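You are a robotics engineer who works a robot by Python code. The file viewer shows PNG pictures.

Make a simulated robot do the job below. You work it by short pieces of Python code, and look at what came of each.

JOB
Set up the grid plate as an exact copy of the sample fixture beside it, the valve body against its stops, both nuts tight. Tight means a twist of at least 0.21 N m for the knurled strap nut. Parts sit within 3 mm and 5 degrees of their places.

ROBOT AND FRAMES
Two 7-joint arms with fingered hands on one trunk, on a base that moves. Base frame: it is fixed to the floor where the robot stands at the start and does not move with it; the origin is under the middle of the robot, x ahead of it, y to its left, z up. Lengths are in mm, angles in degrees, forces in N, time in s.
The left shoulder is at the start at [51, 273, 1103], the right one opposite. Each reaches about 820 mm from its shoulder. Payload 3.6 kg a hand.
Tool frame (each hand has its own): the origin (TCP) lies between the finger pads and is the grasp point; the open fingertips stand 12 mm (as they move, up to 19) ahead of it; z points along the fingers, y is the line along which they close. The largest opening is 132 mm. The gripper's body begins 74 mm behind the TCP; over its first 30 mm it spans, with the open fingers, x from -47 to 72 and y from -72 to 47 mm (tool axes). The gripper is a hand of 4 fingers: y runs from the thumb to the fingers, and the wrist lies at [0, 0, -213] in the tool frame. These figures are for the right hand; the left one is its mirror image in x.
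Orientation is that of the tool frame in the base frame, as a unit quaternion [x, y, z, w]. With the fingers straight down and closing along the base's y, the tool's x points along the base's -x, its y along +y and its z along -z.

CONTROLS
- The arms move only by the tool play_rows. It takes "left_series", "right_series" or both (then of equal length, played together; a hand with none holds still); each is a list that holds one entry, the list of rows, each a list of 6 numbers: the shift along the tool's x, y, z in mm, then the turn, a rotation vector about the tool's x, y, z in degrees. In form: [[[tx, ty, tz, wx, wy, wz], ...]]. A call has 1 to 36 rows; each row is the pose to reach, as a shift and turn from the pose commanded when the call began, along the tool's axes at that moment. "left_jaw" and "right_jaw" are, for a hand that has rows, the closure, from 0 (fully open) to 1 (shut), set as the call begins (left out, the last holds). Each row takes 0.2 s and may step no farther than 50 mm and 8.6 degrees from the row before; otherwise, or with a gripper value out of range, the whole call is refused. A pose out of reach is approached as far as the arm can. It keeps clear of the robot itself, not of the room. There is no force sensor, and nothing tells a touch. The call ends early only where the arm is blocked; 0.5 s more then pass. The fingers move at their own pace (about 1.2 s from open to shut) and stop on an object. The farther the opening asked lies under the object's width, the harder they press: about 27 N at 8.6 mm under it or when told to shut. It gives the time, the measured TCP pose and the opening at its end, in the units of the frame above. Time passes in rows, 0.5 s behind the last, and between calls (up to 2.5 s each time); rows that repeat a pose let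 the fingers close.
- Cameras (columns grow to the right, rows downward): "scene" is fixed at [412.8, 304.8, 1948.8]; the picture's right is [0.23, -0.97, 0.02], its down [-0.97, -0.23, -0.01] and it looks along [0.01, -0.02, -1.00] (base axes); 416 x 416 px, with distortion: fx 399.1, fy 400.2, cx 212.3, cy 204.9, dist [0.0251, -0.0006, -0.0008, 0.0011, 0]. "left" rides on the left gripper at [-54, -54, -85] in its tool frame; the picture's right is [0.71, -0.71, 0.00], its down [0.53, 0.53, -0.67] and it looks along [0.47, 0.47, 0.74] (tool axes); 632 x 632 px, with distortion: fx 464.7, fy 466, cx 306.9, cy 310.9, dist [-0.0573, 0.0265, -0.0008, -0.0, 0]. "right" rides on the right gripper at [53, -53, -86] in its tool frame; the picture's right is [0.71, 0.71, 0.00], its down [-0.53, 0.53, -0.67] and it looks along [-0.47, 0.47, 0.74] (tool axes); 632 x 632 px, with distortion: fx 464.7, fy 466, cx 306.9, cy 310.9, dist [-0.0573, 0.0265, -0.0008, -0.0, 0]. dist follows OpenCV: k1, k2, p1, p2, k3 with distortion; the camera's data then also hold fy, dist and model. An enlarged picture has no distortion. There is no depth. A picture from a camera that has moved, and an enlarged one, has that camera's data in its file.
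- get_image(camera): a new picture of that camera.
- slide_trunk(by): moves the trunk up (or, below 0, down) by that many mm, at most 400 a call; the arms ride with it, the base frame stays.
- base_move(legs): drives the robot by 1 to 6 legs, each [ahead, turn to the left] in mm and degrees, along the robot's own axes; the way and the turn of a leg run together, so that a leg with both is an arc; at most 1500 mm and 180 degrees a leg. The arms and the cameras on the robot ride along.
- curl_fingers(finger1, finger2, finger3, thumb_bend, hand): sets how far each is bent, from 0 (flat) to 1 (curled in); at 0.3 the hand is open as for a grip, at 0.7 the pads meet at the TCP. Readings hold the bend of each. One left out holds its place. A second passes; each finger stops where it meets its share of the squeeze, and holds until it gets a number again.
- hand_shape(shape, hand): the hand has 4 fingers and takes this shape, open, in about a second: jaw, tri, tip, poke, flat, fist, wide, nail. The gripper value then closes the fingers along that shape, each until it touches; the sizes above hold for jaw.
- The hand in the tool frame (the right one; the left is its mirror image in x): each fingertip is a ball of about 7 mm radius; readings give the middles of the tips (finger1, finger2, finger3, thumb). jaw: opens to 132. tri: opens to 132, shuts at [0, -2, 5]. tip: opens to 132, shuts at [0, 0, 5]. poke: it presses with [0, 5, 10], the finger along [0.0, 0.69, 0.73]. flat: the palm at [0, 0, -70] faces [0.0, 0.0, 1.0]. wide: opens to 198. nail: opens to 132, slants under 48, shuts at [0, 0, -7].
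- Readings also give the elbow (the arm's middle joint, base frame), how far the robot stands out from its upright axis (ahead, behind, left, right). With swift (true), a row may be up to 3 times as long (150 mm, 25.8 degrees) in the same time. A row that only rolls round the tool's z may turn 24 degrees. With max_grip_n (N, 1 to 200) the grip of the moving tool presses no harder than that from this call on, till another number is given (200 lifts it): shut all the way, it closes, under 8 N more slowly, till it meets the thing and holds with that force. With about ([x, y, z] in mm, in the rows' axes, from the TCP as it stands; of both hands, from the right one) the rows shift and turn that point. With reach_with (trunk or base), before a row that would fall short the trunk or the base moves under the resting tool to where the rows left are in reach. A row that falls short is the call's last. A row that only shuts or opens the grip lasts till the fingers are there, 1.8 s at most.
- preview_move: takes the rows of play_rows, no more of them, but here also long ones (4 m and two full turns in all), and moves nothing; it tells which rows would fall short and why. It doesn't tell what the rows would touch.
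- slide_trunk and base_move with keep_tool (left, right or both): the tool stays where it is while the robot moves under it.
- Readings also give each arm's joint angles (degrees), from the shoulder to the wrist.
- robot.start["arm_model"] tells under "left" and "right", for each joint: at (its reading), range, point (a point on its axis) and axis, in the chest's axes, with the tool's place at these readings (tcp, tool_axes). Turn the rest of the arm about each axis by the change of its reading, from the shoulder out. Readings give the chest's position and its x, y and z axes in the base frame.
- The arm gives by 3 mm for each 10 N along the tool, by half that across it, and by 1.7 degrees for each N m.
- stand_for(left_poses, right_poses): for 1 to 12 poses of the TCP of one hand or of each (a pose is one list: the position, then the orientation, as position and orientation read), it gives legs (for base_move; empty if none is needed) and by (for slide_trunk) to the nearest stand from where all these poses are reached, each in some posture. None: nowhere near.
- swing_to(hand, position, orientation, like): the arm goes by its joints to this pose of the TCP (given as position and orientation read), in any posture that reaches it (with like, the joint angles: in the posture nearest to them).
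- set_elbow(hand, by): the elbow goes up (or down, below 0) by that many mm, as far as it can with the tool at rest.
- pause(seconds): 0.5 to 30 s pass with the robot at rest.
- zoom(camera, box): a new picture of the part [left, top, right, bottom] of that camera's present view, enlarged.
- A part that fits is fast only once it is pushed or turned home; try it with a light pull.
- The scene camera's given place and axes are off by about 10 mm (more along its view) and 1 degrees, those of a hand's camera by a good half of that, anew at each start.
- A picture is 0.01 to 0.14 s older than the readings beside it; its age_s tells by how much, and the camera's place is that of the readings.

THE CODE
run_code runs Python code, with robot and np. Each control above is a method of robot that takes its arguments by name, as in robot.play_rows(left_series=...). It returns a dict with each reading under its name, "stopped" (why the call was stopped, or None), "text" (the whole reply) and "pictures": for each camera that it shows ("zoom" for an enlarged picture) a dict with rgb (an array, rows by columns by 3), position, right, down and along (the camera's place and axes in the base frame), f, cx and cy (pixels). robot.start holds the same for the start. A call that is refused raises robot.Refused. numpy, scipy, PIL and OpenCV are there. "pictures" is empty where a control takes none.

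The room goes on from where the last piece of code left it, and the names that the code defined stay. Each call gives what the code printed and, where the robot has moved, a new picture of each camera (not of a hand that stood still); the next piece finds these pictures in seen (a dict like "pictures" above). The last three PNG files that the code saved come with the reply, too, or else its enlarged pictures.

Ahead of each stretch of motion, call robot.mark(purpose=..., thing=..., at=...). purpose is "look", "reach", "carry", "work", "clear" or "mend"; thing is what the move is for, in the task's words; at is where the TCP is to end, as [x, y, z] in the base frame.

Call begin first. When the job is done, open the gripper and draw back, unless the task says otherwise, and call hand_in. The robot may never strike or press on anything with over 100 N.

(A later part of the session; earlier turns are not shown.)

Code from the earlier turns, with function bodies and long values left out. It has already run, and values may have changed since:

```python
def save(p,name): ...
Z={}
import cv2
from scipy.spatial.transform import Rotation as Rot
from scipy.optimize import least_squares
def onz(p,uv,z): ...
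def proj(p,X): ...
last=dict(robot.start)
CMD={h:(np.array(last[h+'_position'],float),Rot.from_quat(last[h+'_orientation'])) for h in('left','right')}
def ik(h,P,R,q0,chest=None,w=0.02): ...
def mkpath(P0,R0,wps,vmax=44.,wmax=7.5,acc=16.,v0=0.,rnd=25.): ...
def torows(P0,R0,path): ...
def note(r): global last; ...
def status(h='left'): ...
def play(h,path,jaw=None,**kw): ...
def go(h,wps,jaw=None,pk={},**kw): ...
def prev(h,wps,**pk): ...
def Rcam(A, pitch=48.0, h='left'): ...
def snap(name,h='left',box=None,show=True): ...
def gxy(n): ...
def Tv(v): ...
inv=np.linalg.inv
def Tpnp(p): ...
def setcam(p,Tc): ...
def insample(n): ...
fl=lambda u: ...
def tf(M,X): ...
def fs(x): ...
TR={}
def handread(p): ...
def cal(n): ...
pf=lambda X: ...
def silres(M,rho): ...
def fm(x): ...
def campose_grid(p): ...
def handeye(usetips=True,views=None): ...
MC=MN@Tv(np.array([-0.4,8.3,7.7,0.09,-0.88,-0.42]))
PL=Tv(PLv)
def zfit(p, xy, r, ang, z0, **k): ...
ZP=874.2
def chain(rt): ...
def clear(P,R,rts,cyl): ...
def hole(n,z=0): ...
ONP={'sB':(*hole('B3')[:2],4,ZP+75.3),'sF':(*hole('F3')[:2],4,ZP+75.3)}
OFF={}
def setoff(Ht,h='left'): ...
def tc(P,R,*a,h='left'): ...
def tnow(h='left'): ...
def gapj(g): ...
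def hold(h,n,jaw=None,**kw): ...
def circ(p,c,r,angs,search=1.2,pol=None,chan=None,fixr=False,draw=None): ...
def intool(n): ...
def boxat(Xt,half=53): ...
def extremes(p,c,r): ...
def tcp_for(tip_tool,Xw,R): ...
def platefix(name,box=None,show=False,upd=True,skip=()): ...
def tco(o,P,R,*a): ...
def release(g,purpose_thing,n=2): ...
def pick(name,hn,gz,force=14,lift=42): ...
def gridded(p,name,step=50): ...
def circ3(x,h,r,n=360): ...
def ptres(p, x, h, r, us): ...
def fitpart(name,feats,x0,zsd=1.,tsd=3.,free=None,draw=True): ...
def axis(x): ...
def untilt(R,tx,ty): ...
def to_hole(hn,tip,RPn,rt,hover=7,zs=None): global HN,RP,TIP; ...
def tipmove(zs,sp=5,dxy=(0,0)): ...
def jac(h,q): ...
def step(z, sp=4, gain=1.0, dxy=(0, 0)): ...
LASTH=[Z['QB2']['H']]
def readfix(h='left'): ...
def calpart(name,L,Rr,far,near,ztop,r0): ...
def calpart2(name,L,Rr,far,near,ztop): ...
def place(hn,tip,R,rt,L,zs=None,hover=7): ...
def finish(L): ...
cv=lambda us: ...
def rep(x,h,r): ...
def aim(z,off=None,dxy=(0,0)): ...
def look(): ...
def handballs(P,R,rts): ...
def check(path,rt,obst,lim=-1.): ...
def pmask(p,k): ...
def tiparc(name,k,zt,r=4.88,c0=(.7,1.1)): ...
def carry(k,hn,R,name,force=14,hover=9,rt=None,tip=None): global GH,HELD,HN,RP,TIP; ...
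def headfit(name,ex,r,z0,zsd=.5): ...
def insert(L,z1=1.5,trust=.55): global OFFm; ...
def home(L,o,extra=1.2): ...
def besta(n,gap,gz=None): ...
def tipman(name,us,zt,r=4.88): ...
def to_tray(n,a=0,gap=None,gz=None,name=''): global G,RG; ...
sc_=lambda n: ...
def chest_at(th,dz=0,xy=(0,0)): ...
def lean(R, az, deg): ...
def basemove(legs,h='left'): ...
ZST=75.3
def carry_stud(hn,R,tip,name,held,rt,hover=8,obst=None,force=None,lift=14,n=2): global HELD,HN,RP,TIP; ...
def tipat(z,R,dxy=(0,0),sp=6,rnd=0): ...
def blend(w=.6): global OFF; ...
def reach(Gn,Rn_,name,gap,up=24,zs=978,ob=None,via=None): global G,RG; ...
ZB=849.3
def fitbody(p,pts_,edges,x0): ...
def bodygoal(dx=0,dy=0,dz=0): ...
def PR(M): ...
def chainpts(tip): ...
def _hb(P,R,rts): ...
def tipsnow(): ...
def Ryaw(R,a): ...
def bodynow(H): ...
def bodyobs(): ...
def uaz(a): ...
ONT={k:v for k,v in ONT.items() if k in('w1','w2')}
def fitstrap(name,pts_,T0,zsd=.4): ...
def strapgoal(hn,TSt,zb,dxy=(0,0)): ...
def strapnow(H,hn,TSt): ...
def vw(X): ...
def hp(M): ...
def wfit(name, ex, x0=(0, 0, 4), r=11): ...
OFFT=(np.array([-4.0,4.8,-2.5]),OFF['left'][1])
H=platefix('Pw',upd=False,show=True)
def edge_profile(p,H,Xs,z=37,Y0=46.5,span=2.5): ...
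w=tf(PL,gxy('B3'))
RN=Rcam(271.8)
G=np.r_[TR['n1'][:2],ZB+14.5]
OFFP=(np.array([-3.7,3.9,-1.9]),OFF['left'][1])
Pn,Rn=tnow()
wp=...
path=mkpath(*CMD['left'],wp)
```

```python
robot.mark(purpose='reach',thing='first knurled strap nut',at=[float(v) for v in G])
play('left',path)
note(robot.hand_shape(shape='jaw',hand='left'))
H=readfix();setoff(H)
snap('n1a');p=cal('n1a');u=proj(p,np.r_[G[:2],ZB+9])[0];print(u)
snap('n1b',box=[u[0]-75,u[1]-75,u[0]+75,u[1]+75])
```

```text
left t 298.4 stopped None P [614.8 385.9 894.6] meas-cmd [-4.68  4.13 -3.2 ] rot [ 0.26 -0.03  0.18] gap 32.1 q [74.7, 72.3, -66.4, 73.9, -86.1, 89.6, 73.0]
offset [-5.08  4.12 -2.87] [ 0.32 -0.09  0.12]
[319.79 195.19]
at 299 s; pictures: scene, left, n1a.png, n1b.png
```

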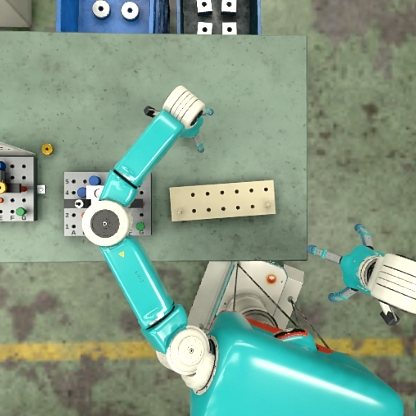

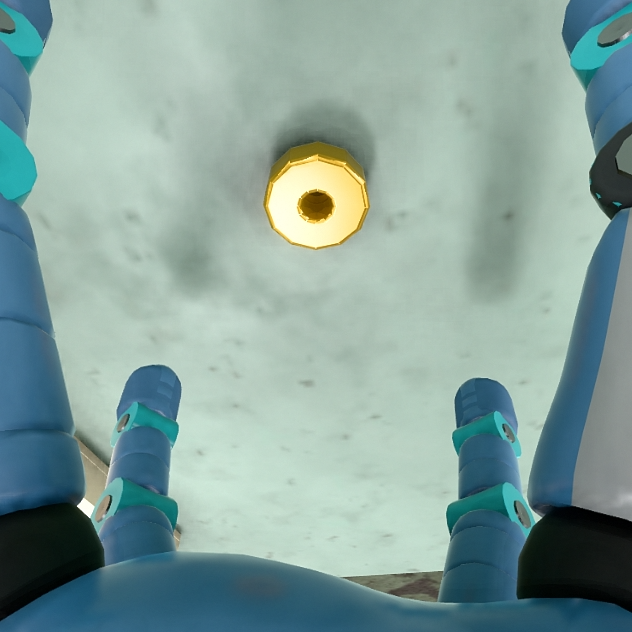

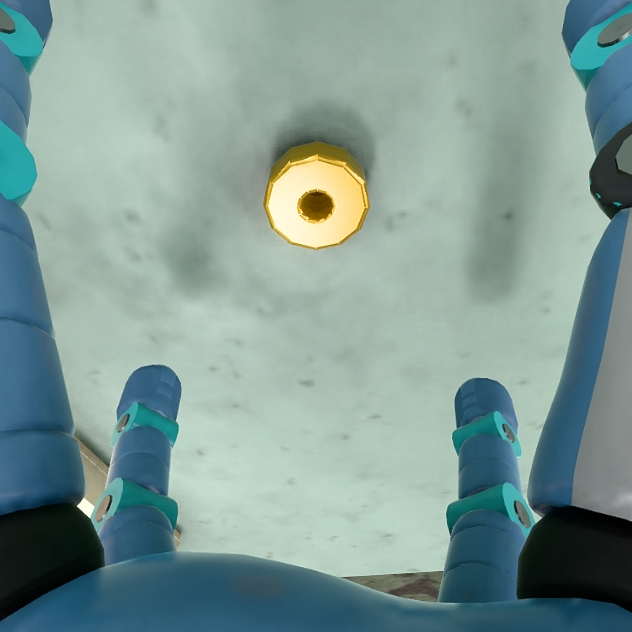

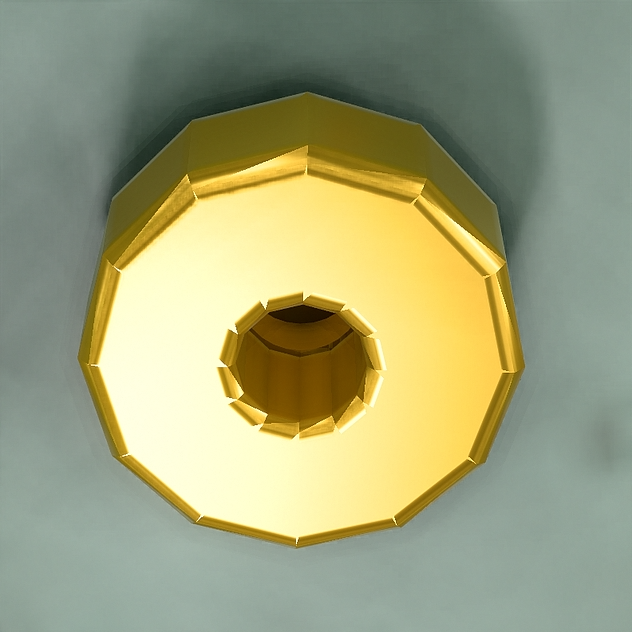

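```python
p=cal('n1b')
V=np.array([(307,173),(420,195),(486,276),(503,371),(472,459),(394,517),(297,537),(202,516),(128,456),(98,364),(119,269),(195,195)])
for zt in (13,14,15,16):
    E=np.array([np.ravel(onz(p,u,ZB+zt)) for u in V]);c=E.mean(0);d=E-c
    an=np.degrees(np.arctan2(d[:,1],d[:,0]))%30
    print(zt,c,np.hypot(d[:,0],d[:,1]).mean(),an.round(1))
    a0=np.radians(np.degrees(np.arctan2(d[:,1],d[:,0]))[0])
    def vv(k,r,z): return np.r_[c[:2]+r*np.array([np.cos(a0-k*np.pi/6),np.sin(a0-k*np.pi/6)]),z]
    up={1:(427,178),2:(506,261),3:(524,369),-3:(80,360),-2:(106,258),-1:(188,175)};lo={0:(308,92),1:(421,124),2:(497,206),-1:(192,121),-2:(112,202)}
    s=least_squares(lambda x:np.r_[np.concatenate([proj(p,vv(k,x[0],x[1]))[0]-u for k,u in up.items()]),np.concatenate([proj(p,vv(k,x[0],x[2]))[0]-u for k,u in lo.items()])],[15,ZB+13,ZB+4]);print('   ',s.x-[0,ZB,ZB],np.abs(s.fun).max())
    print('   hole',[np.linalg.norm(np.ravel(onz(p,u,ZB+zt-.8))[:2]-c[:2]).round(2) for u in ((237,362),(367,367),(219,364),(386,370))])
```

```text
13 [614.65 385.07 862.3 ] 13.892242103746774 [1.2 1.  1.4 1.2 1.4 1.5 1.3 1.7 2.2 1.4 1.4 1.6]
    [15.19 12.47  4.02] 2.731296237205811
   hole [np.float64(4.39), np.float64(4.49), np.float64(5.63), np.float64(5.81)]
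14 [614.63 385.63 863.3 ] 13.77403650660338 [1.2 1.  1.4 1.2 1.4 1.5 1.3 1.7 2.2 1.4 1.4 1.6]
    [15.06 13.47  5.1 ] 2.731296072117317
   hole [np.float64(4.36), np.float64(4.45), np.float64(5.58), np.float64(5.76)]
15 [614.6  386.19 864.3 ] 13.655830909459985 [1.2 1.  1.4 1.2 1.4 1.5 1.3 1.7 2.2 1.4 1.4 1.6]
    [14.93 14.48  6.18] 2.731296185384167
   hole [np.float64(4.32), np.float64(4.41), np.float64(5.53), np.float64(5.71)]
16 [614.57 386.75 865.3 ] 13.537625312316584 [1.2 1.  1.4 1.2 1.4 1.5 1.3 1.7 2.2 1.4 1.4 1.6]
    [14.8  15.48  7.25] 2.731296070277068
   hole [np.float64(4.28), np.float64(4.38), np.float64(5.49), np.float64(5.66)]
at 299 s; pictures: none, as the robot has not moved
```

```python
G=np.array([614.6,385.8,ZB+15.0]);RG=RN
go('left',[tc(G+[0,0,16],RG,5,0),tc(G,RG,7)],jaw=gapj(42),max_grip_n=12)
H=readfix();print(H[:3,3]-G,last['left_fingertips'])
snap('n1c',box=boxat([0,0,3],85))
```

```text
left t 301.0 stopped None P [615.2 386.8 862.7] meas-cmd [-4.48  5.12 -4.47] rot [-0.19 -0.14 -0.11] gap 45.4 q [71.7, 71.2, -66.9, 73.6, -86.8, 86.0, 72.2]
[ 0.46  1.26 -0.59] [[-27.9, 0.3, 4.7], [0.2, 29.1, 4.9], [29.2, 0.1, 4.6], [-0.2, -29.9, 5.2]]
at 301 s; pictures: scene, left, n1c.png
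```

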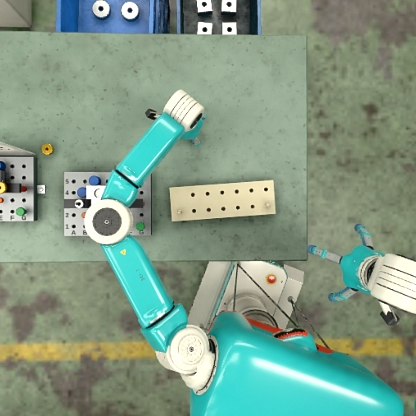

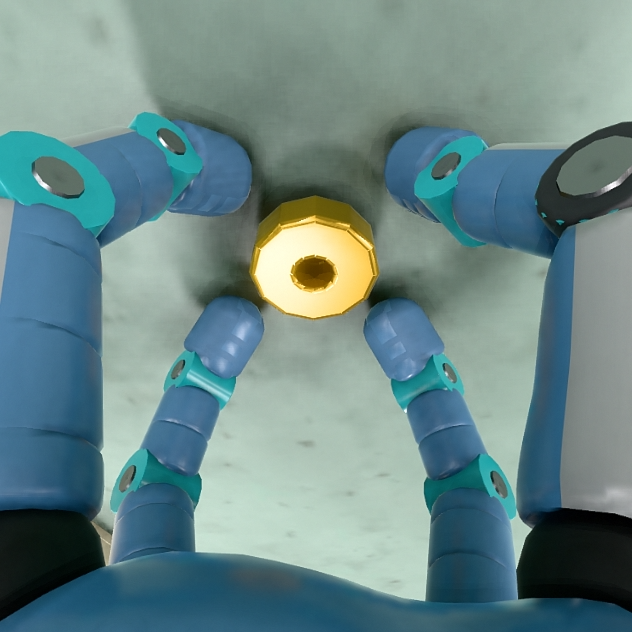

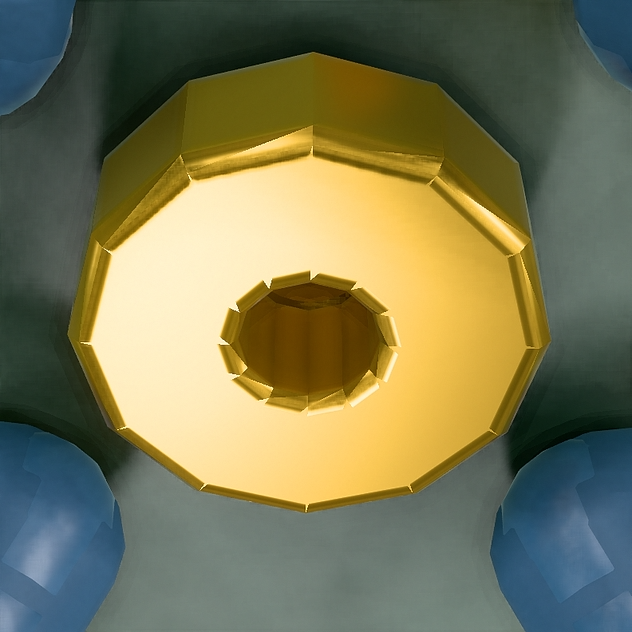

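```python
NR=dict(i=(13.77,0),u=(15.06,.55),l=(15.06,8.9))
def nutpt(k):
    r,h=NR[k[0]];a=np.radians(225+30*int(k[1:]));return np.array([r*np.cos(a),r*np.sin(a),h])
def nutfit(name,pts_,x0=(0,0,0,0,0,0),tsd=5.):
    p=intool(name);K=list(pts_);X=np.array([nutpt(k) for k in K]);U=np.array([pts_[k] for k in K],float)
    s=least_squares(lambda x:np.r_[((proj(p,tf(Tv(x),X))-U)/1.2).ravel(),x[3:5]/tsd],np.array(x0,float),loss='soft_l1')
    print(name,'nut',s.x,'rms',np.sqrt(np.mean(s.fun**2)).round(2),'sd',np.sqrt(np.diag(inv(s.jac.T@s.jac))));return s.x
x=nutfit('n1c',dict(i0=(313,153),i1=(431,182),i2=(510,256),i3=(528,346),i4=(491,432),i5=(411,486),i6=(307,504),i7=(205,485),i8=(125,429),i9=(92,344),i10=(111,253),i11=(191,179),u0=(313,125),u1=(444,158),u2=(531,239),u3=(550,340),u9=(68,335),u10=(92,237),u11=(181,154),l0=(313,52),l1=(438,83),l2=(519,161),l11=(189,80),l10=(103,158)))
H=handread(Z['n1c']);print(tf(H,x[:3]),tf(H,x[:3])[2]-ZB,RG.apply([x[0],x[1],0]))
```

```text
n1c nut [-0.27  0.21  0.09  0.4  -0.65  0.31] rms 1.3 sd [0.08 0.08 0.16 0.26 0.25 0.12]
[614.72 387.09 863.62] 14.322645276845265 [-0.34  0.03  0.  ]
at 301 s; pictures: none, as the robot has not moved
```

```python
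hold('left',2,jaw=1,max_grip_n=12);print(last['left_fingertips'])
ONT.pop('n1',None)
HN='F3';RP=Rcam(363);TIP=np.array([0,0,14.0])
OFF['left']=(H[:3,3]-CMD['left'][0],OFF['left'][1])
OFFP=(np.array([-4.2,4.0,-2.0]),OFFP[1])
Hv=tcp_for(TIP,hole('F3',ZST+4),RP);Pn,Rn=tnow()
wp=[tc(Pn+[0,0,12],Rn,12,0),tc(np.r_[Pn[:2]+[-15,6],965],Rcam(285),None,45),tco(OFFP,Hv+[0,0,14],RP,None,12),tco(OFFP,Hv,RP,10)]
path=mkpath(*CMD['left'],wp);print(np.array([tf(inv(PL),p+OFFP[0]) for p,_ in path]));prev('left',wp)
q=np.array(last['left_joint angles'])
for P_,R_ in path:q,e1,e2=ik('left',P_,R_,q)
print(q)
```

```text
left t 302.6 stopped None P [615.4 386.7 862.8] meas-cmd [-4.28  5.02 -4.37] rot [-0.19 -0.14 -0.11] gap 24.5 q [71.7, 71.2, -66.9, 73.6, -86.8, 86.0, 72.2]
[[-18.2, -0.3, 4.9], [0.4, 18.7, 4.3], [18.3, -0.7, 4.9], [-0.1, -18.5, 4.7]]
[[213.58 201.99   1.29]
 [211.92 199.63  18.9 ]
 [208.53 194.79  51.34]
 [201.65 185.41  82.19]
 [190.38 170.54  93.71]
 [176.84 152.84  95.12]
 [163.31 135.14  96.53]
 [149.78 117.44  97.94]
 [136.25  99.74  99.35]
 [122.72  82.04 100.76]
 [109.18  64.33 102.17]
 [ 95.65  46.63 103.58]
 [ 82.12  28.93 104.99]
 [ 69.74  12.74 106.28]
 [ 61.95   2.55 107.07]
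 [ 60.03   0.04 101.83]
 [ 60.     0.    93.3 ]]
17 rows; every row is in reach
left fingertips at the last pose, as now bent (base frame): [[370.0, 475.0, 962.0], [396.0, 477.0, 962.0], [395.0, 502.0, 962.0], [369.0, 502.0, 962.0]]
[ 70.93 122.24 -69.   117.72 -68.5   82.62 159.04]
at 303 s; pictures: scene, left
```

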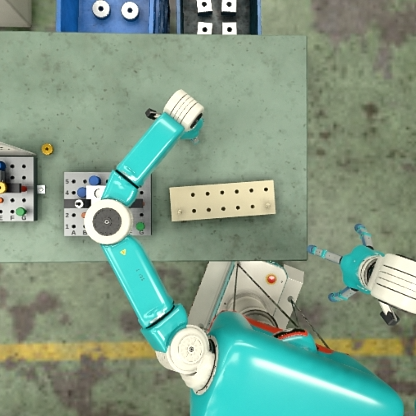

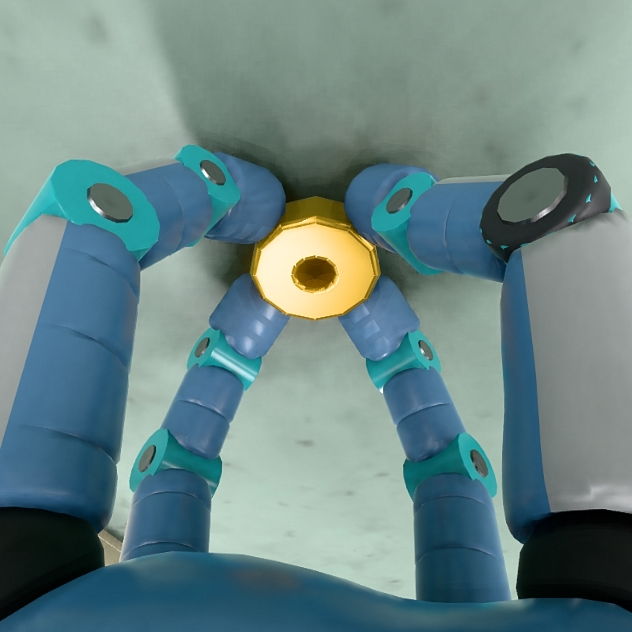

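```python
robot.mark(purpose='carry',thing='first knurled strap nut onto stud F3',at=[float(v) for v in Hv])
play('left',path);OFF['left']=OFFP
look();save(Z['QF3']['rgb'],'qf3.png');snap('n1d',box=boxat([0,0,3],85))
```

```text
left t 306.4 stopped None P [382.9 488.  966. ] meas-cmd [-5.02  3.01 -3.5 ] rot [ 0.06 -0.01  0.22] gap 24.5 q [70.8, 123.7, -69.6, 118.4, -68.3, 82.0, 158.2]
QF3 ['F2', 'G2'] rms 0.04 vs read [ 1.   -0.96 -0.42  0.01  0.01  0.  ] sd [0.19 0.18 0.18]
   tip off hole [-1.1  -1.3  78.28] offset [-5.7   4.78 -3.02]
at 306 s; pictures: scene, left, qf3.png, n1d.png
```

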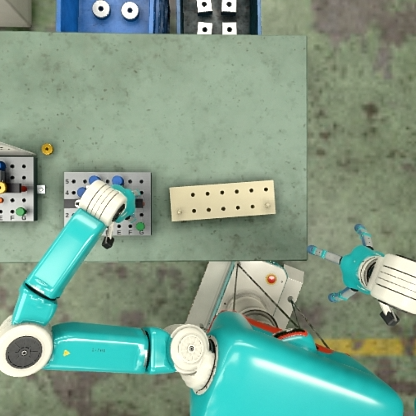

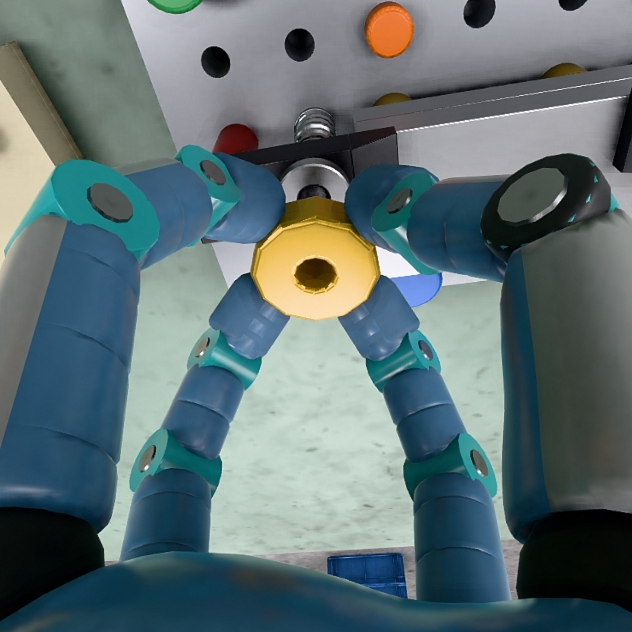

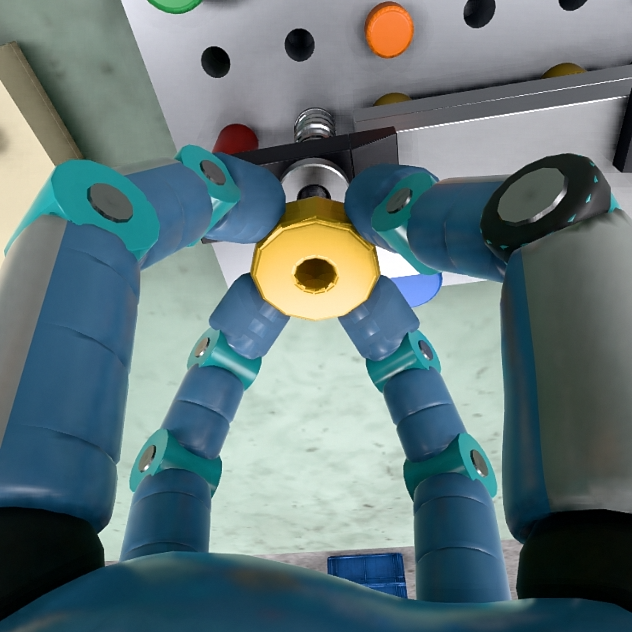

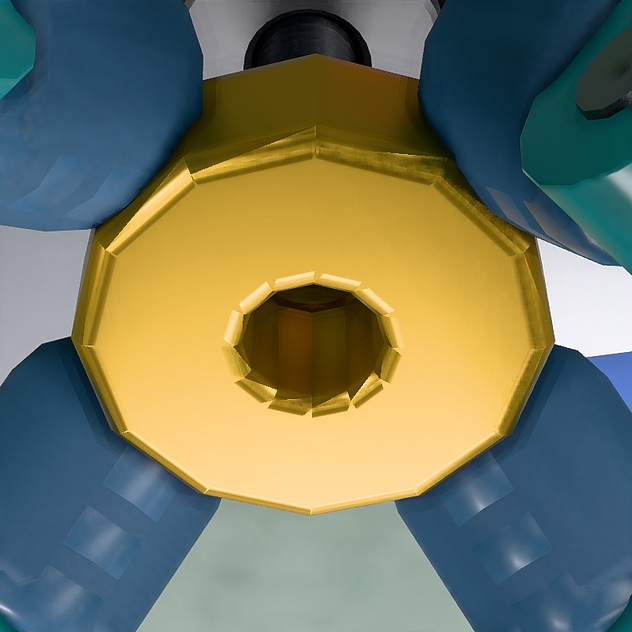

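```python
x=nutfit('n1d',dict(i0=(316,155),i1=(435,184),i2=(514,258),i3=(531,348),i4=(495,434),i5=(414,488),i6=(310,506),i7=(208,487),i8=(128,431),i9=(95,346),i10=(114,255),i11=(194,181),u0=(316,127),u1=(447,160),u2=(535,241),u3=(554,342),u9=(72,337),u10=(95,239),u11=(184,156),l0=(316,54)))
TN=Tv(x);TIP=tf(TN,[0,0,14.1]);H=LASTH[0];print(TIP,'tip off',tf(inv(PL),tf(H,TIP))-gxy('F3'))
print('nut axis in plate',(inv(PL)@H@TN)[:3,2])
snap('n1e',box=[255,90,375,210]);p=setcam(Z['n1e'],H@MC)
print('stud at 54',extremes(p,hole('F3',54),4),'washer',extremes(p,hole('F3',53.4),11))
```

```text
n1d nut [ 0.06  0.25  0.18  0.05 -0.37  0.23] rms 1.17 sd [0.09 0.09 0.16 0.28 0.27 0.11]
[-0.03  0.24 14.28] tip off [-0.89 -1.19 78.01]
nut axis in plate [ 0.   -0.01 -1.  ]
stud at 54 [235.34 376.9  637.58 509.37] washer [112.18 500.7  736.52 383.65]
at 306 s; pictures: n1e.png
```

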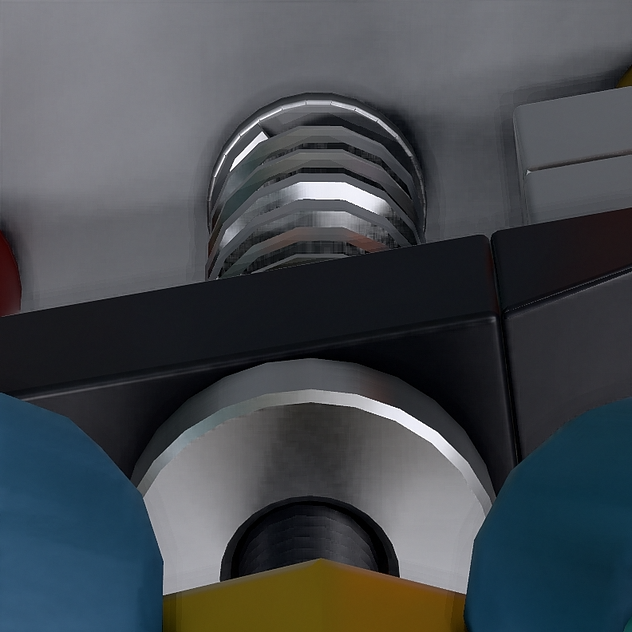

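```python
o0=OFF['left'];setoff(H);o1=OFF['left'];OFF['left']=(o0[0]*.35+o1[0]*.65,o0[1])
go('left',[tipat(ZST+1,RP,sp=2.5),tipat(ZST-3,RP,sp=2.5)])
look();snap('n1f',box=boxat([0,0,3],85));print(last['left_fingertips'])
```

```text
offset [-5.7   4.78 -3.02] [0.03 0.07 0.16]
left t 307.5 stopped None P [383.1 488.3 961.6] meas-cmd [-5.64  3.63 -1.84] rot [ 0.06 -0.01  0.22] gap 24.5 q [70.3, 123.3, -70.0, 118.6, -68.7, 81.1, 158.5]
QF3 ['F2', 'G2'] rms 0.03 vs read [ 1.22  0.67 -0.13 -0.01  0.02  0.02] sd [0.19 0.17 0.17]
   tip off hole [ 0.6   0.3  72.71] offset [-4.73  3.99 -2.25]
[[-18.2, -0.3, 4.9], [0.4, 18.7, 4.3], [18.3, -0.7, 4.9], [-0.1, -18.5, 4.7]]
at 307 s; pictures: scene, left, n1f.png
```

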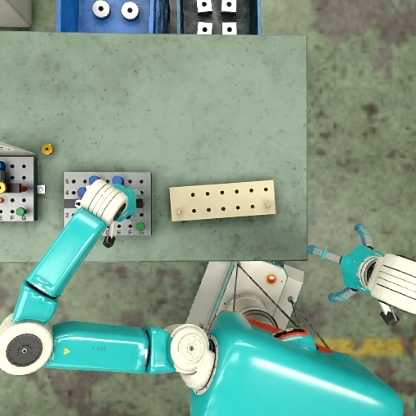

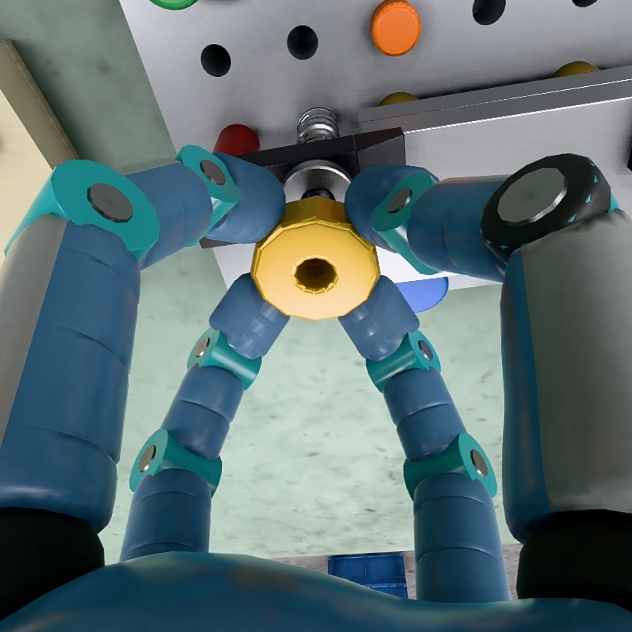

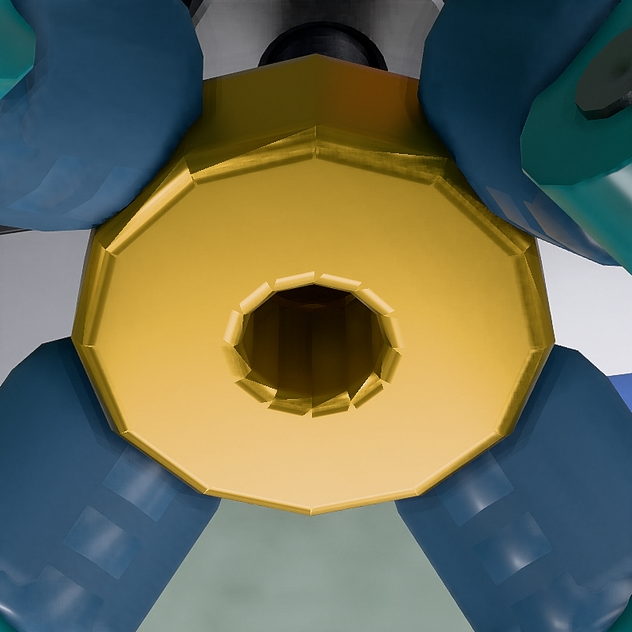

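```python
o0=OFF['left'];o1=LASTH[0][:3,3]-CMD['left'][0];OFF['left']=(o0[0]*.55+o1*.45,o0[1])
go('left',[tipat(ZST-7,RP,sp=2.5)])
look();snap('n1g',box=boxat([0,0,3],85));print(last['left_fingertips'])
def shift(a,b,reg=(240,440,200,430)):
    A=Z[a]['rgb'].astype(np.float32).mean(2)[reg[0]:reg[1],reg[2]:reg[3]];B=Z[b]['rgb'].astype(np.float32).mean(2)[reg[0]:reg[1],reg[2]:reg[3]]
    return cv2.phaseCorrelate(A,B)
print(shift('n1f','n1g'))
```

```text
left t 308.1 stopped None P [384.  488.2 956.5] meas-cmd [-4.54  3.3  -2.75] rot [ 0.06 -0.01  0.22] gap 24.5 q [69.9, 123.4, -70.5, 118.9, -69.0, 80.2, 158.5]
QF3 ['F2', 'G2'] rms 0.11 vs read [ 0.27 -0.36 -0.36  0.02  0.01  0.11] sd [0.17 0.16 0.17]
   tip off hole [-0.09 -0.08 68.23] offset [-5.05  4.35 -2.55]
[[-18.2, -0.3, 4.9], [0.4, 18.7, 4.3], [18.3, -0.7, 4.9], [-0.1, -18.5, 4.7]]
((0.02081511315030582, 0.9335179302876782), 0.9897133621772131)
at 308 s; pictures: scene, left, n1g.png
```

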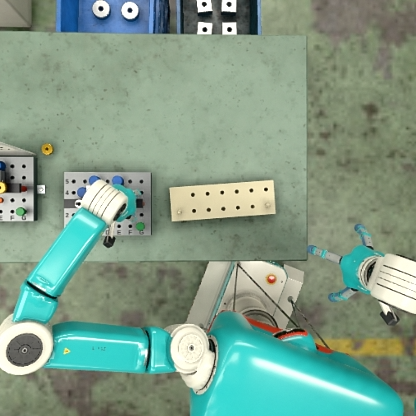

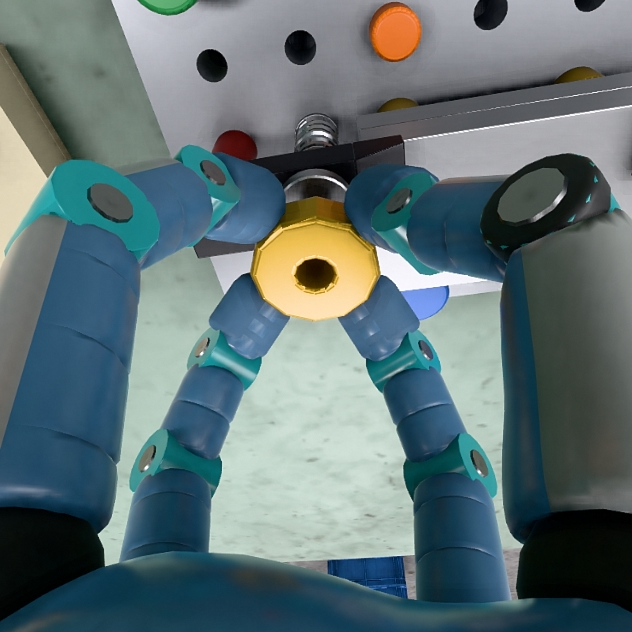

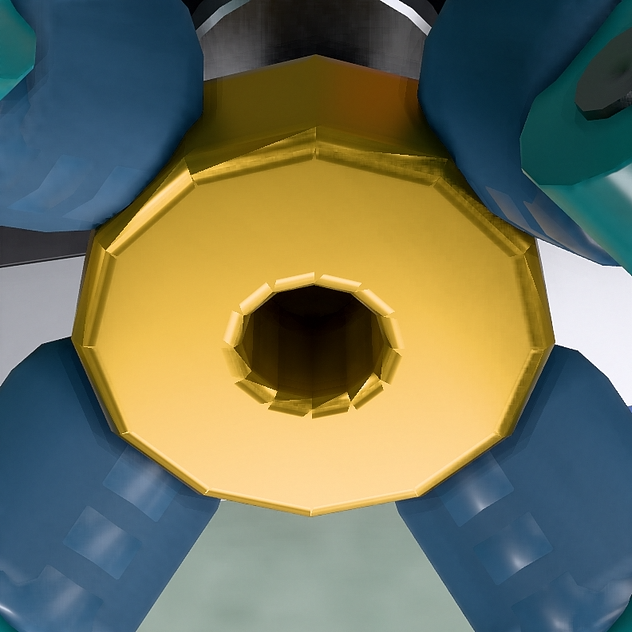

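```python
go('left',[tipat(ZST-10.5,RP,sp=2.5)])
look();snap('n1h',box=boxat([0,0,3],85));print(last['left_fingertips'])
print(shift('n1f','n1h'))
```

```text
left t 308.8 stopped None P [382.8 489.  953.3] meas-cmd [-5.74  4.1  -2.45] rot [-0.1   0.05  0.12] gap 24.5 q [69.5, 123.2, -70.9, 118.8, -69.3, 79.5, 158.4]
QF3 ['F2', 'G2'] rms 0.03 vs read [ 1.79  0.   -0.53  0.    0.01  0.02] sd [0.17 0.15 0.17]
   tip off hole [-0.59  0.61 64.26] offset [-4.48  5.01 -3.01]
[[-18.2, -0.3, 4.9], [0.4, 18.7, 4.3], [18.3, -0.7, 4.9], [-0.1, -18.5, 4.7]]
((-0.6354904531210082, 0.1796435604665021), 1.0134324641227723)
at 309 s; pictures: scene, left, n1h.png
```

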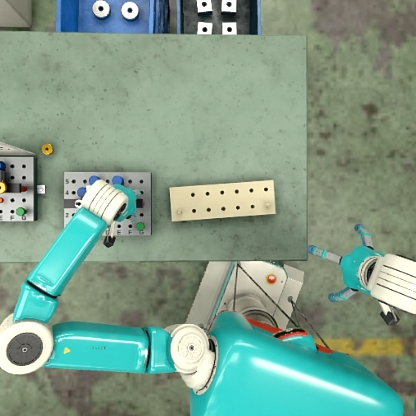

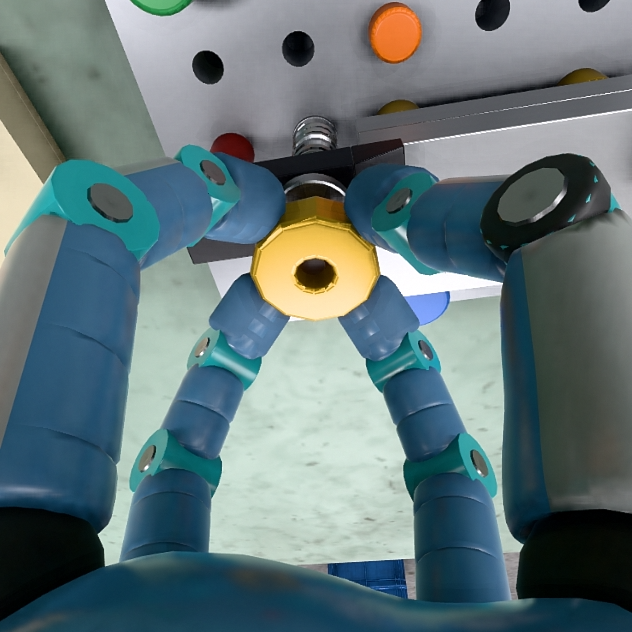

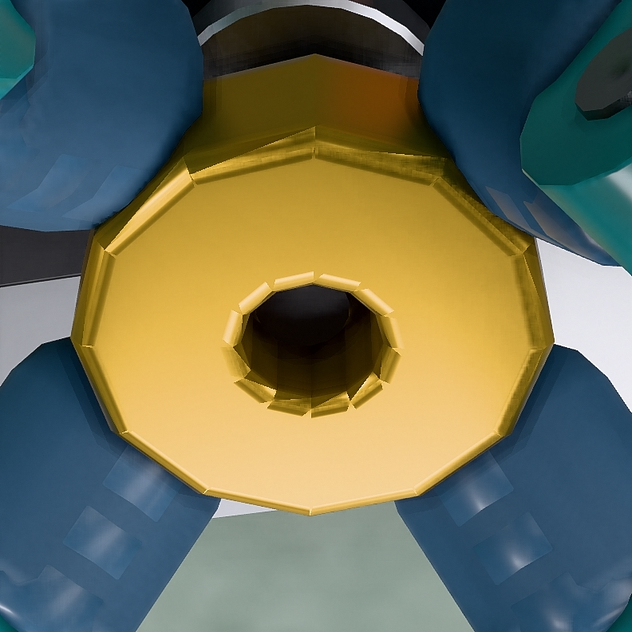

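```python
o0=OFF['left'];o1=LASTH[0][:3,3]-CMD['left'][0];OFF['left']=(o0[0]*.55+o1*.45,o0[1])
go('left',[tipat(59.5,RP,sp=3)])
look();snap('n1i',box=boxat([0,0,3],85));print(last['left_fingertips'])
print(shift('n1f','n1i',(420,520,150,480)))
```

```text
left t 309.6 stopped None P [383.6 488.1 947.4] meas-cmd [-4.72  3.53 -3.29] rot [ 0.06 -0.01  0.22] gap 24.4 q [69.0, 123.1, -71.3, 119.3, -69.8, 78.5, 158.6]
QF3 ['F2', 'G2'] rms 0.08 vs read [ 1.71 -0.5  -0.44  0.02  0.02  0.07] sd [0.16 0.14 0.16]
   tip off hole [-0.05  0.5  59.04] offset [-4.25  4.77 -3.18]
[[-18.2, -0.3, 4.9], [0.4, 18.7, 4.3], [18.3, -0.7, 4.9], [-0.1, -18.5, 4.7]]
((-0.8757929026221234, 0.6586991822097445), 0.8551455226474338)
at 310 s; pictures: scene, left, n1i.png
```

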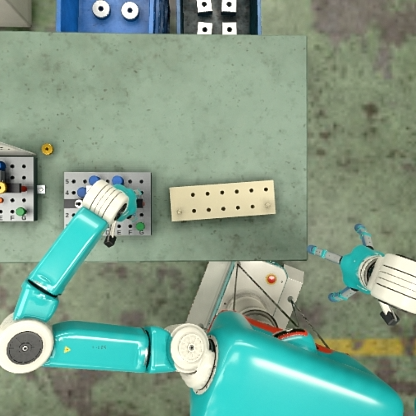

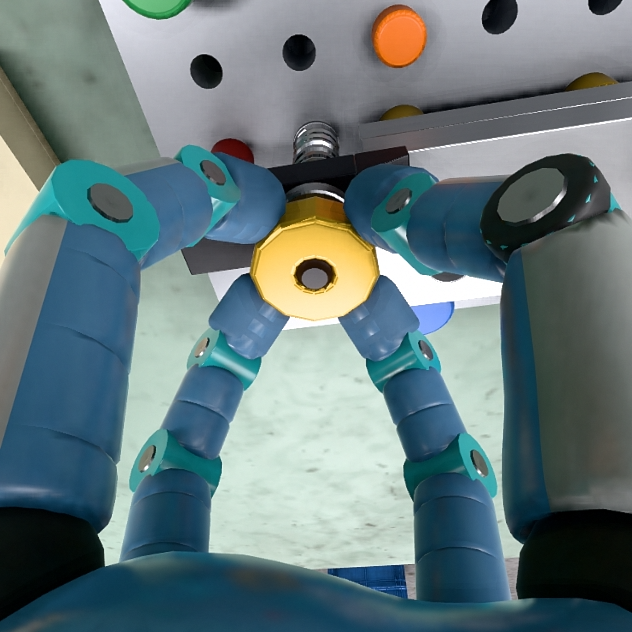

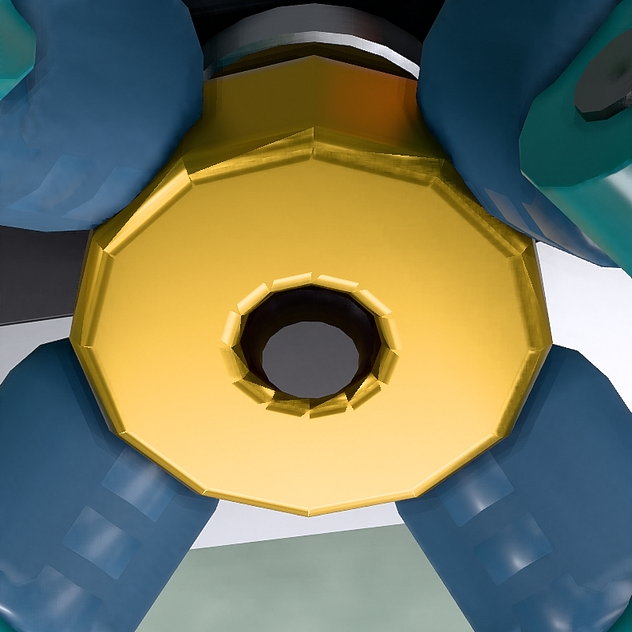

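```python
o0=OFF['left'];o1=LASTH[0][:3,3]-CMD['left'][0];OFF['left']=(o0[0]*.55+o1*.45,o0[1])
go('left',[tipat(55.3,RP,sp=2.5)])
look();snap('n1j',box=boxat([0,0,3],85));print(last['left_fingertips'])
print(shift('n1f','n1j',(420,520,150,480)))
```

```text
left t 310.5 stopped None P [384.  488.8 947.2] meas-cmd [-4.09  4.3   0.5 ] rot [ 0.1  -0.12  0.22] gap 24.4 q [68.9, 123.1, -71.4, 119.3, -70.0, 78.2, 158.7]
QF3 ['F2', 'G2'] rms 0.03 vs read [ 1.   -0.91  0.32  0.01  0.01 -0.01] sd [0.15 0.14 0.16]
   tip off hole [-0.01  0.46 58.42] offset [-4.1   4.77  0.2 ]
[[-18.2, -0.3, 4.9], [0.4, 18.7, 4.3], [18.3, -0.7, 4.9], [-0.1, -18.5, 4.7]]
((-0.9315664384453441, 0.23581518661024603), 0.42729198084937203)
at 310 s; pictures: scene, n1j.png
```

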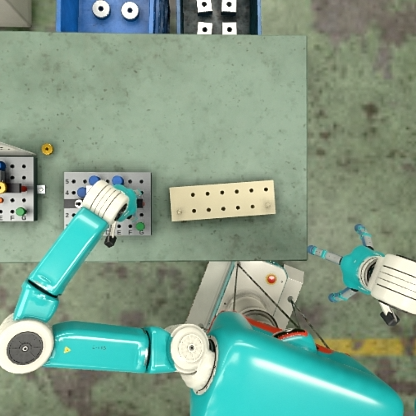

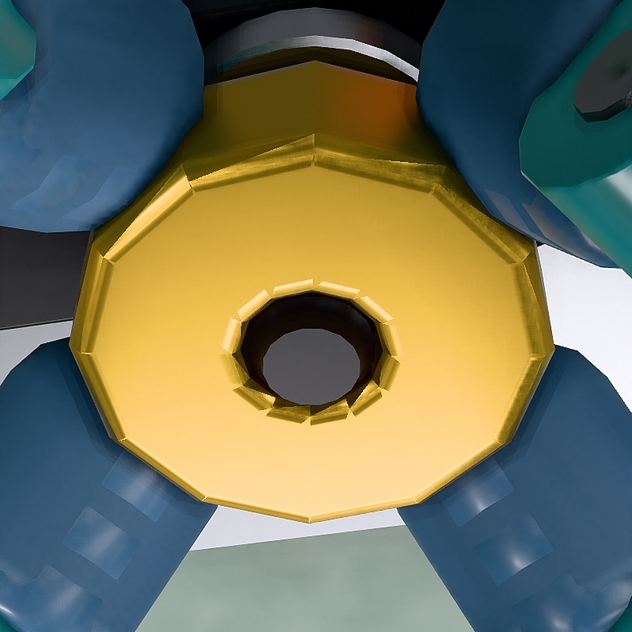

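```python
def roll(total,jaw=None,pre=0,post=0,step=23.5,**kw):
    Pc,Rc=CMD['left'];n=int(np.ceil((abs(total)+0)/step))+1
    w=np.ones(n);w[0]=w[-1]=.5;a=np.cumsum(w)/w.sum()*total
    path=[(Pc,Rc)]*pre+[(Pc,Rc*Rot.from_rotvec([0,0,np.radians(t)])) for t in a];path+=[path[-1]]*post
    return play('left',path,jaw,**kw)
Pc,Rc=CMD['left']
rows=[[0,0,0,0,0,float(t)] for t in np.arange(23,323,23)]
print(robot.preview_move(left_series=[rows])['text'])
robot.mark(purpose='work',thing='first knurled strap nut: screw down on stud F3',at=[float(v) for v in tnow()[0]])
roll(322)
look();snap('n1k',box=boxat([0,0,3],85));print(last['left_fingertips'])
```

```text
every row is in reach
left fingertips at the last pose, as now bent (base frame): [[382.0, 469.0, 939.0], [401.0, 487.0, 939.0], [384.0, 506.0, 939.0], [364.0, 490.0, 939.0]]
left t 314.0 stopped None P [383.4 487.7 946.2] meas-cmd [-4.69  3.2  -0.5 ] rot [ 0.29 -0.26 -0.07] gap 24.8 q [81.1, 122.6, -81.9, 119.8, -72.6, 80.6, -162.5]
QF3 ['D1', 'D2', 'F2'] rms 0.4 vs read [ 0.33  0.1   0.15 -0.07 -0.02 -0.02] sd [0.09 0.14 0.19]
   tip off hole [-0.37  0.18 57.42] offset [-4.59  4.92 -0.81]
[[-18.2, -0.3, 4.9], [0.4, 18.7, 4.3], [18.3, -0.7, 4.9], [-0.1, -18.5, 4.7]]
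at 314 s; pictures: scene, left, n1k.png
```

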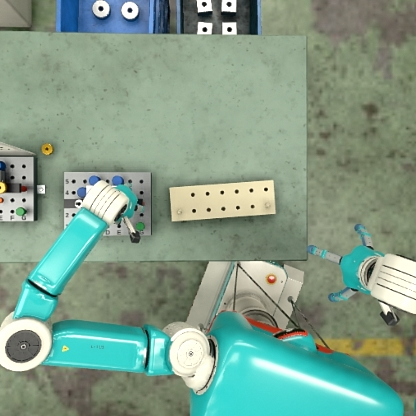

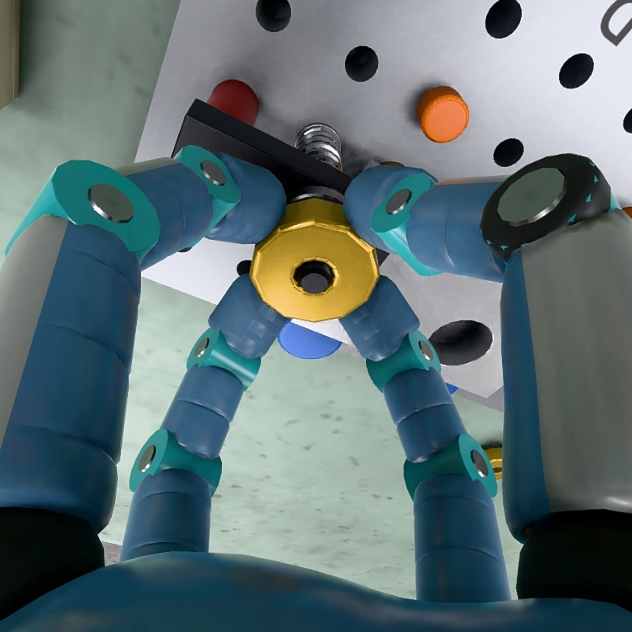

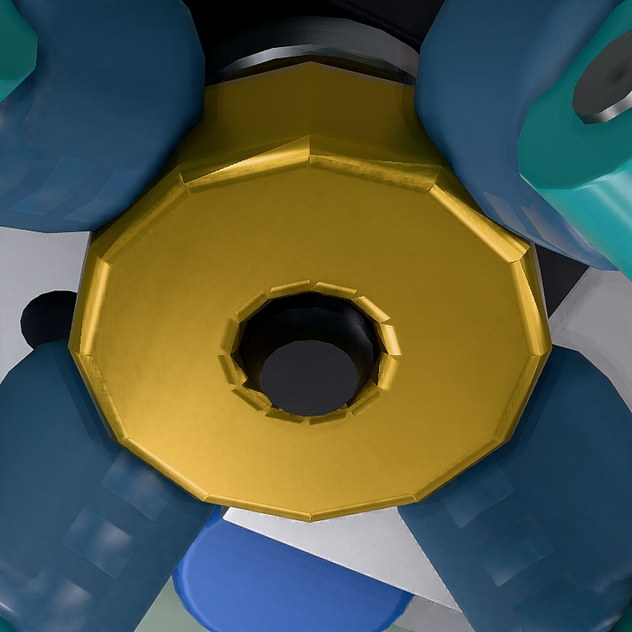

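```python
def stroke(back=330,fwd=330,dz=0.,force=12,dxy=(0,0)):
    Pc,Rc=CMD['left'];P1=Pc+np.r_[dxy,dz]
    n=int(np.ceil(back/23.5))+1;w=np.ones(n);w[0]=w[-1]=.5;a=np.cumsum(w)/w.sum()*back
    path=[(P1,Rc)]+[(P1,Rc*Rot.from_rotvec([0,0,-np.radians(t)])) for t in a]
    t=robot.preview_move(left_series=[torows(Pc,Rc,path)])['text'];assert 'every row' in t,t
    play('left',path,gapj(39));snap('nb',box=boxat([0,0,3],85),show=False);Z['nb_prev']=Z['nb']
    roll(fwd,jaw=1,pre=2,max_grip_n=force)
stroke(dz=1.0)
look();save(Z['nb']['rgb'],'nb.png');snap('n1l',box=boxat([0,0,3],85));print(last['left_fingertips'])
```

```text
Traceback (most recent call last):
  File "code185", line 8, in <module>
    stroke(dz=1.0)
    ~~~~~~^^^^^^^^
  File "code185", line 5, in stroke
    t=robot.preview_move(left_series=[torows(Pc,Rc,path)])['text'];assert 'every row' in t,t
                                                                          ^^^^^^^^^^^^^^^^
AssertionError: left hand would fall short: row 10, 11, 12, 13, 14, 15, 16, 17 (row 10: joint 7 at its end (1 is at the shoulder); short by 0.0 mm and 161.0 degrees; another posture of the arm reaches the last pose; with reach_with the robot looks for a place from which the rows are in reach)
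left fingertips at the last pose, as now bent (base frame): [[372.0, 473.0, 940.0], [398.0, 478.0, 940.0], [393.0, 503.0, 940.0], [367.0, 499.0, 940.0]]
at 314 s; pictures: scene
```

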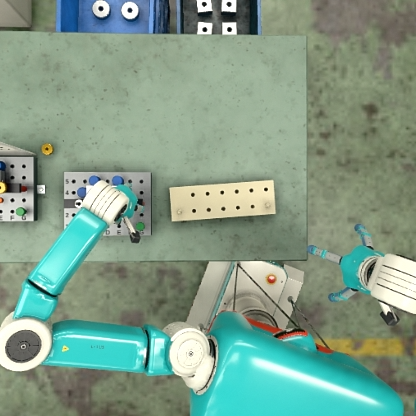

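```python
def rollrows(total,shift=(0,0,0),pre=0,post=0,step=23.5):
    Pc,Rc=CMD['left'];t=Rc.inv().apply(shift)
    n=int(np.ceil(abs(total)/step))+1;w=np.ones(n);w[0]=w[-1]=.5;a=np.r_[np.zeros(pre),np.cumsum(w)/w.sum()*total,np.full(post,total)]
    return [[float(t[0]),float(t[1]),float(t[2]),0.,0.,float(x)] for x in a]
def roll(total,shift=(0,0,0),jaw=None,pre=0,post=0,step=23.5,**kw):
    Pc,Rc=CMD['left'];rows=rollrows(total,shift,pre,post,step)
    t=robot.preview_move(left_series=[rows])['text'];assert 'every row' in t,t
    if jaw is not None:kw['left_jaw']=float(jaw)
    r=note(robot.play_rows(left_series=[rows],**kw))
    CMD['left']=(Pc+np.array(shift,float),Rc*Rot.from_rotvec([0,0,np.radians(total)]))
    if r['stopped']:print('STOPPED',r['text'])
    status();return r
def stroke(back=330,fwd=330,dz=0.,force=12,dxy=(0,0)):
    r=roll(-back,np.r_[dxy,dz],gapj(39),pre=1);assert not r['stopped']
    snap('nb',box=boxat([0,0,3],85),show=False)
    return roll(fwd,jaw=1,pre=2,max_grip_n=force)
stroke(dz=1.0)
look();save(Z['nb']['rgb'],'nb.png');snap('n1l',box=boxat([0,0,3],85));print(last['left_fingertips'])
```

```text
left t 318.5 stopped None P [382.3 489.8 943.4] meas-cmd [-5.79  5.3  -4.3 ] rot [0.26 0.1  0.12] gap 38.2 q [67.9, 123.0, -70.9, 119.4, -70.0, 78.0, 166.7]
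left t 323.7 stopped None P [383.1 489.2 943. ] meas-cmd [-4.99  4.7  -4.7 ] rot [0.14 0.07 0.18] gap 24.5 q [81.1, 122.6, -82.0, 119.8, -72.4, 80.8, -162.4]
QF3 ['D1', 'D2', 'F2'] rms 0.47 vs read [ 0.47  0.42  0.23 -0.06 -0.03  0.05] sd [0.09 0.13 0.19]
   tip off hole [-0.52 -0.47 54.48] offset [-5.17  4.94 -4.75]
[[-19.7, 0.5, 5.0], [0.0, 19.2, 5.1], [18.9, -0.1, 4.9], [-0.3, -17.4, 4.9]]
at 324 s; pictures: scene, nb.png, n1l.png
```

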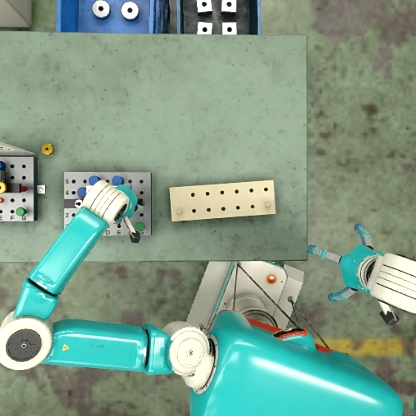

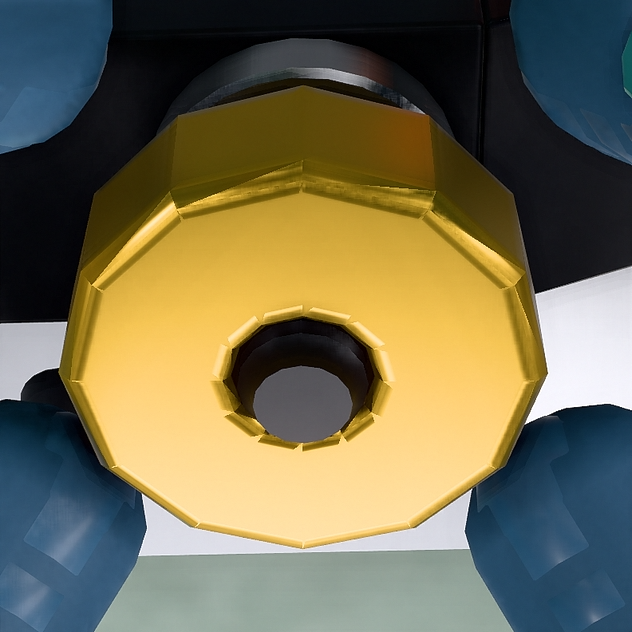

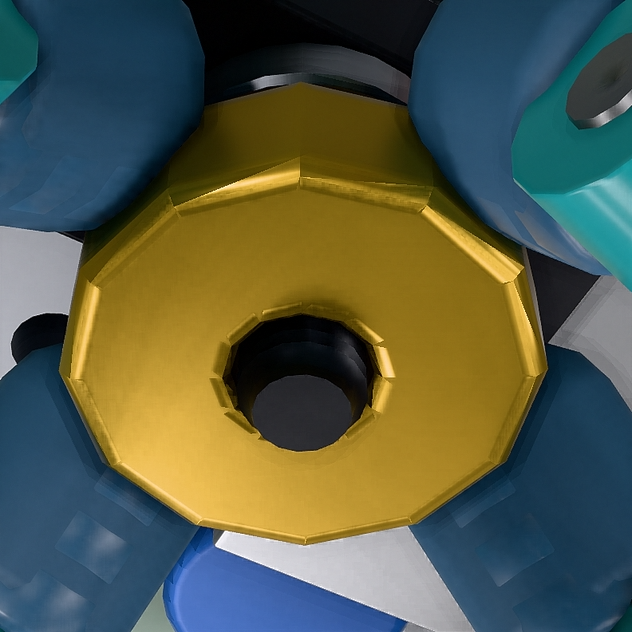

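```python
stroke(dz=0.5)
look();save(Z['nb']['rgb'],'nb.png');snap('n1m',box=boxat([0,0,3],85));print(last['left_fingertips'])
```

```text
left t 329.2 stopped None P [383.6 488.7 945.9] meas-cmd [-4.49  4.2  -2.3 ] rot [ 0.32 -0.26 -0.14] gap 39.0 q [68.3, 123.3, -71.1, 119.6, -70.1, 77.8, 166.4]
left t 333.7 stopped None P [383. 490. 944.] meas-cmd [-5.09  5.5  -4.2 ] rot [-0.02  0.07 -0.15] gap 24.1 q [81.4, 122.3, -82.6, 119.5, -72.4, 80.6, -162.7]
QF3 ['D1', 'D2', 'F2'] rms 0.28 vs read [-0.33 -0.28  0.19 -0.02 -0.04 -0.03] sd [0.09 0.12 0.18]
   tip off hole [-0.24 -0.59 55.82] offset [-5.19  4.71 -3.9 ]
[[-19.7, -1.0, 5.6], [-0.3, 18.9, 5.3], [19.6, 0.3, 5.0], [-0.2, -17.9, 5.8]]
at 334 s; pictures: scene, nb.png, n1m.png
```

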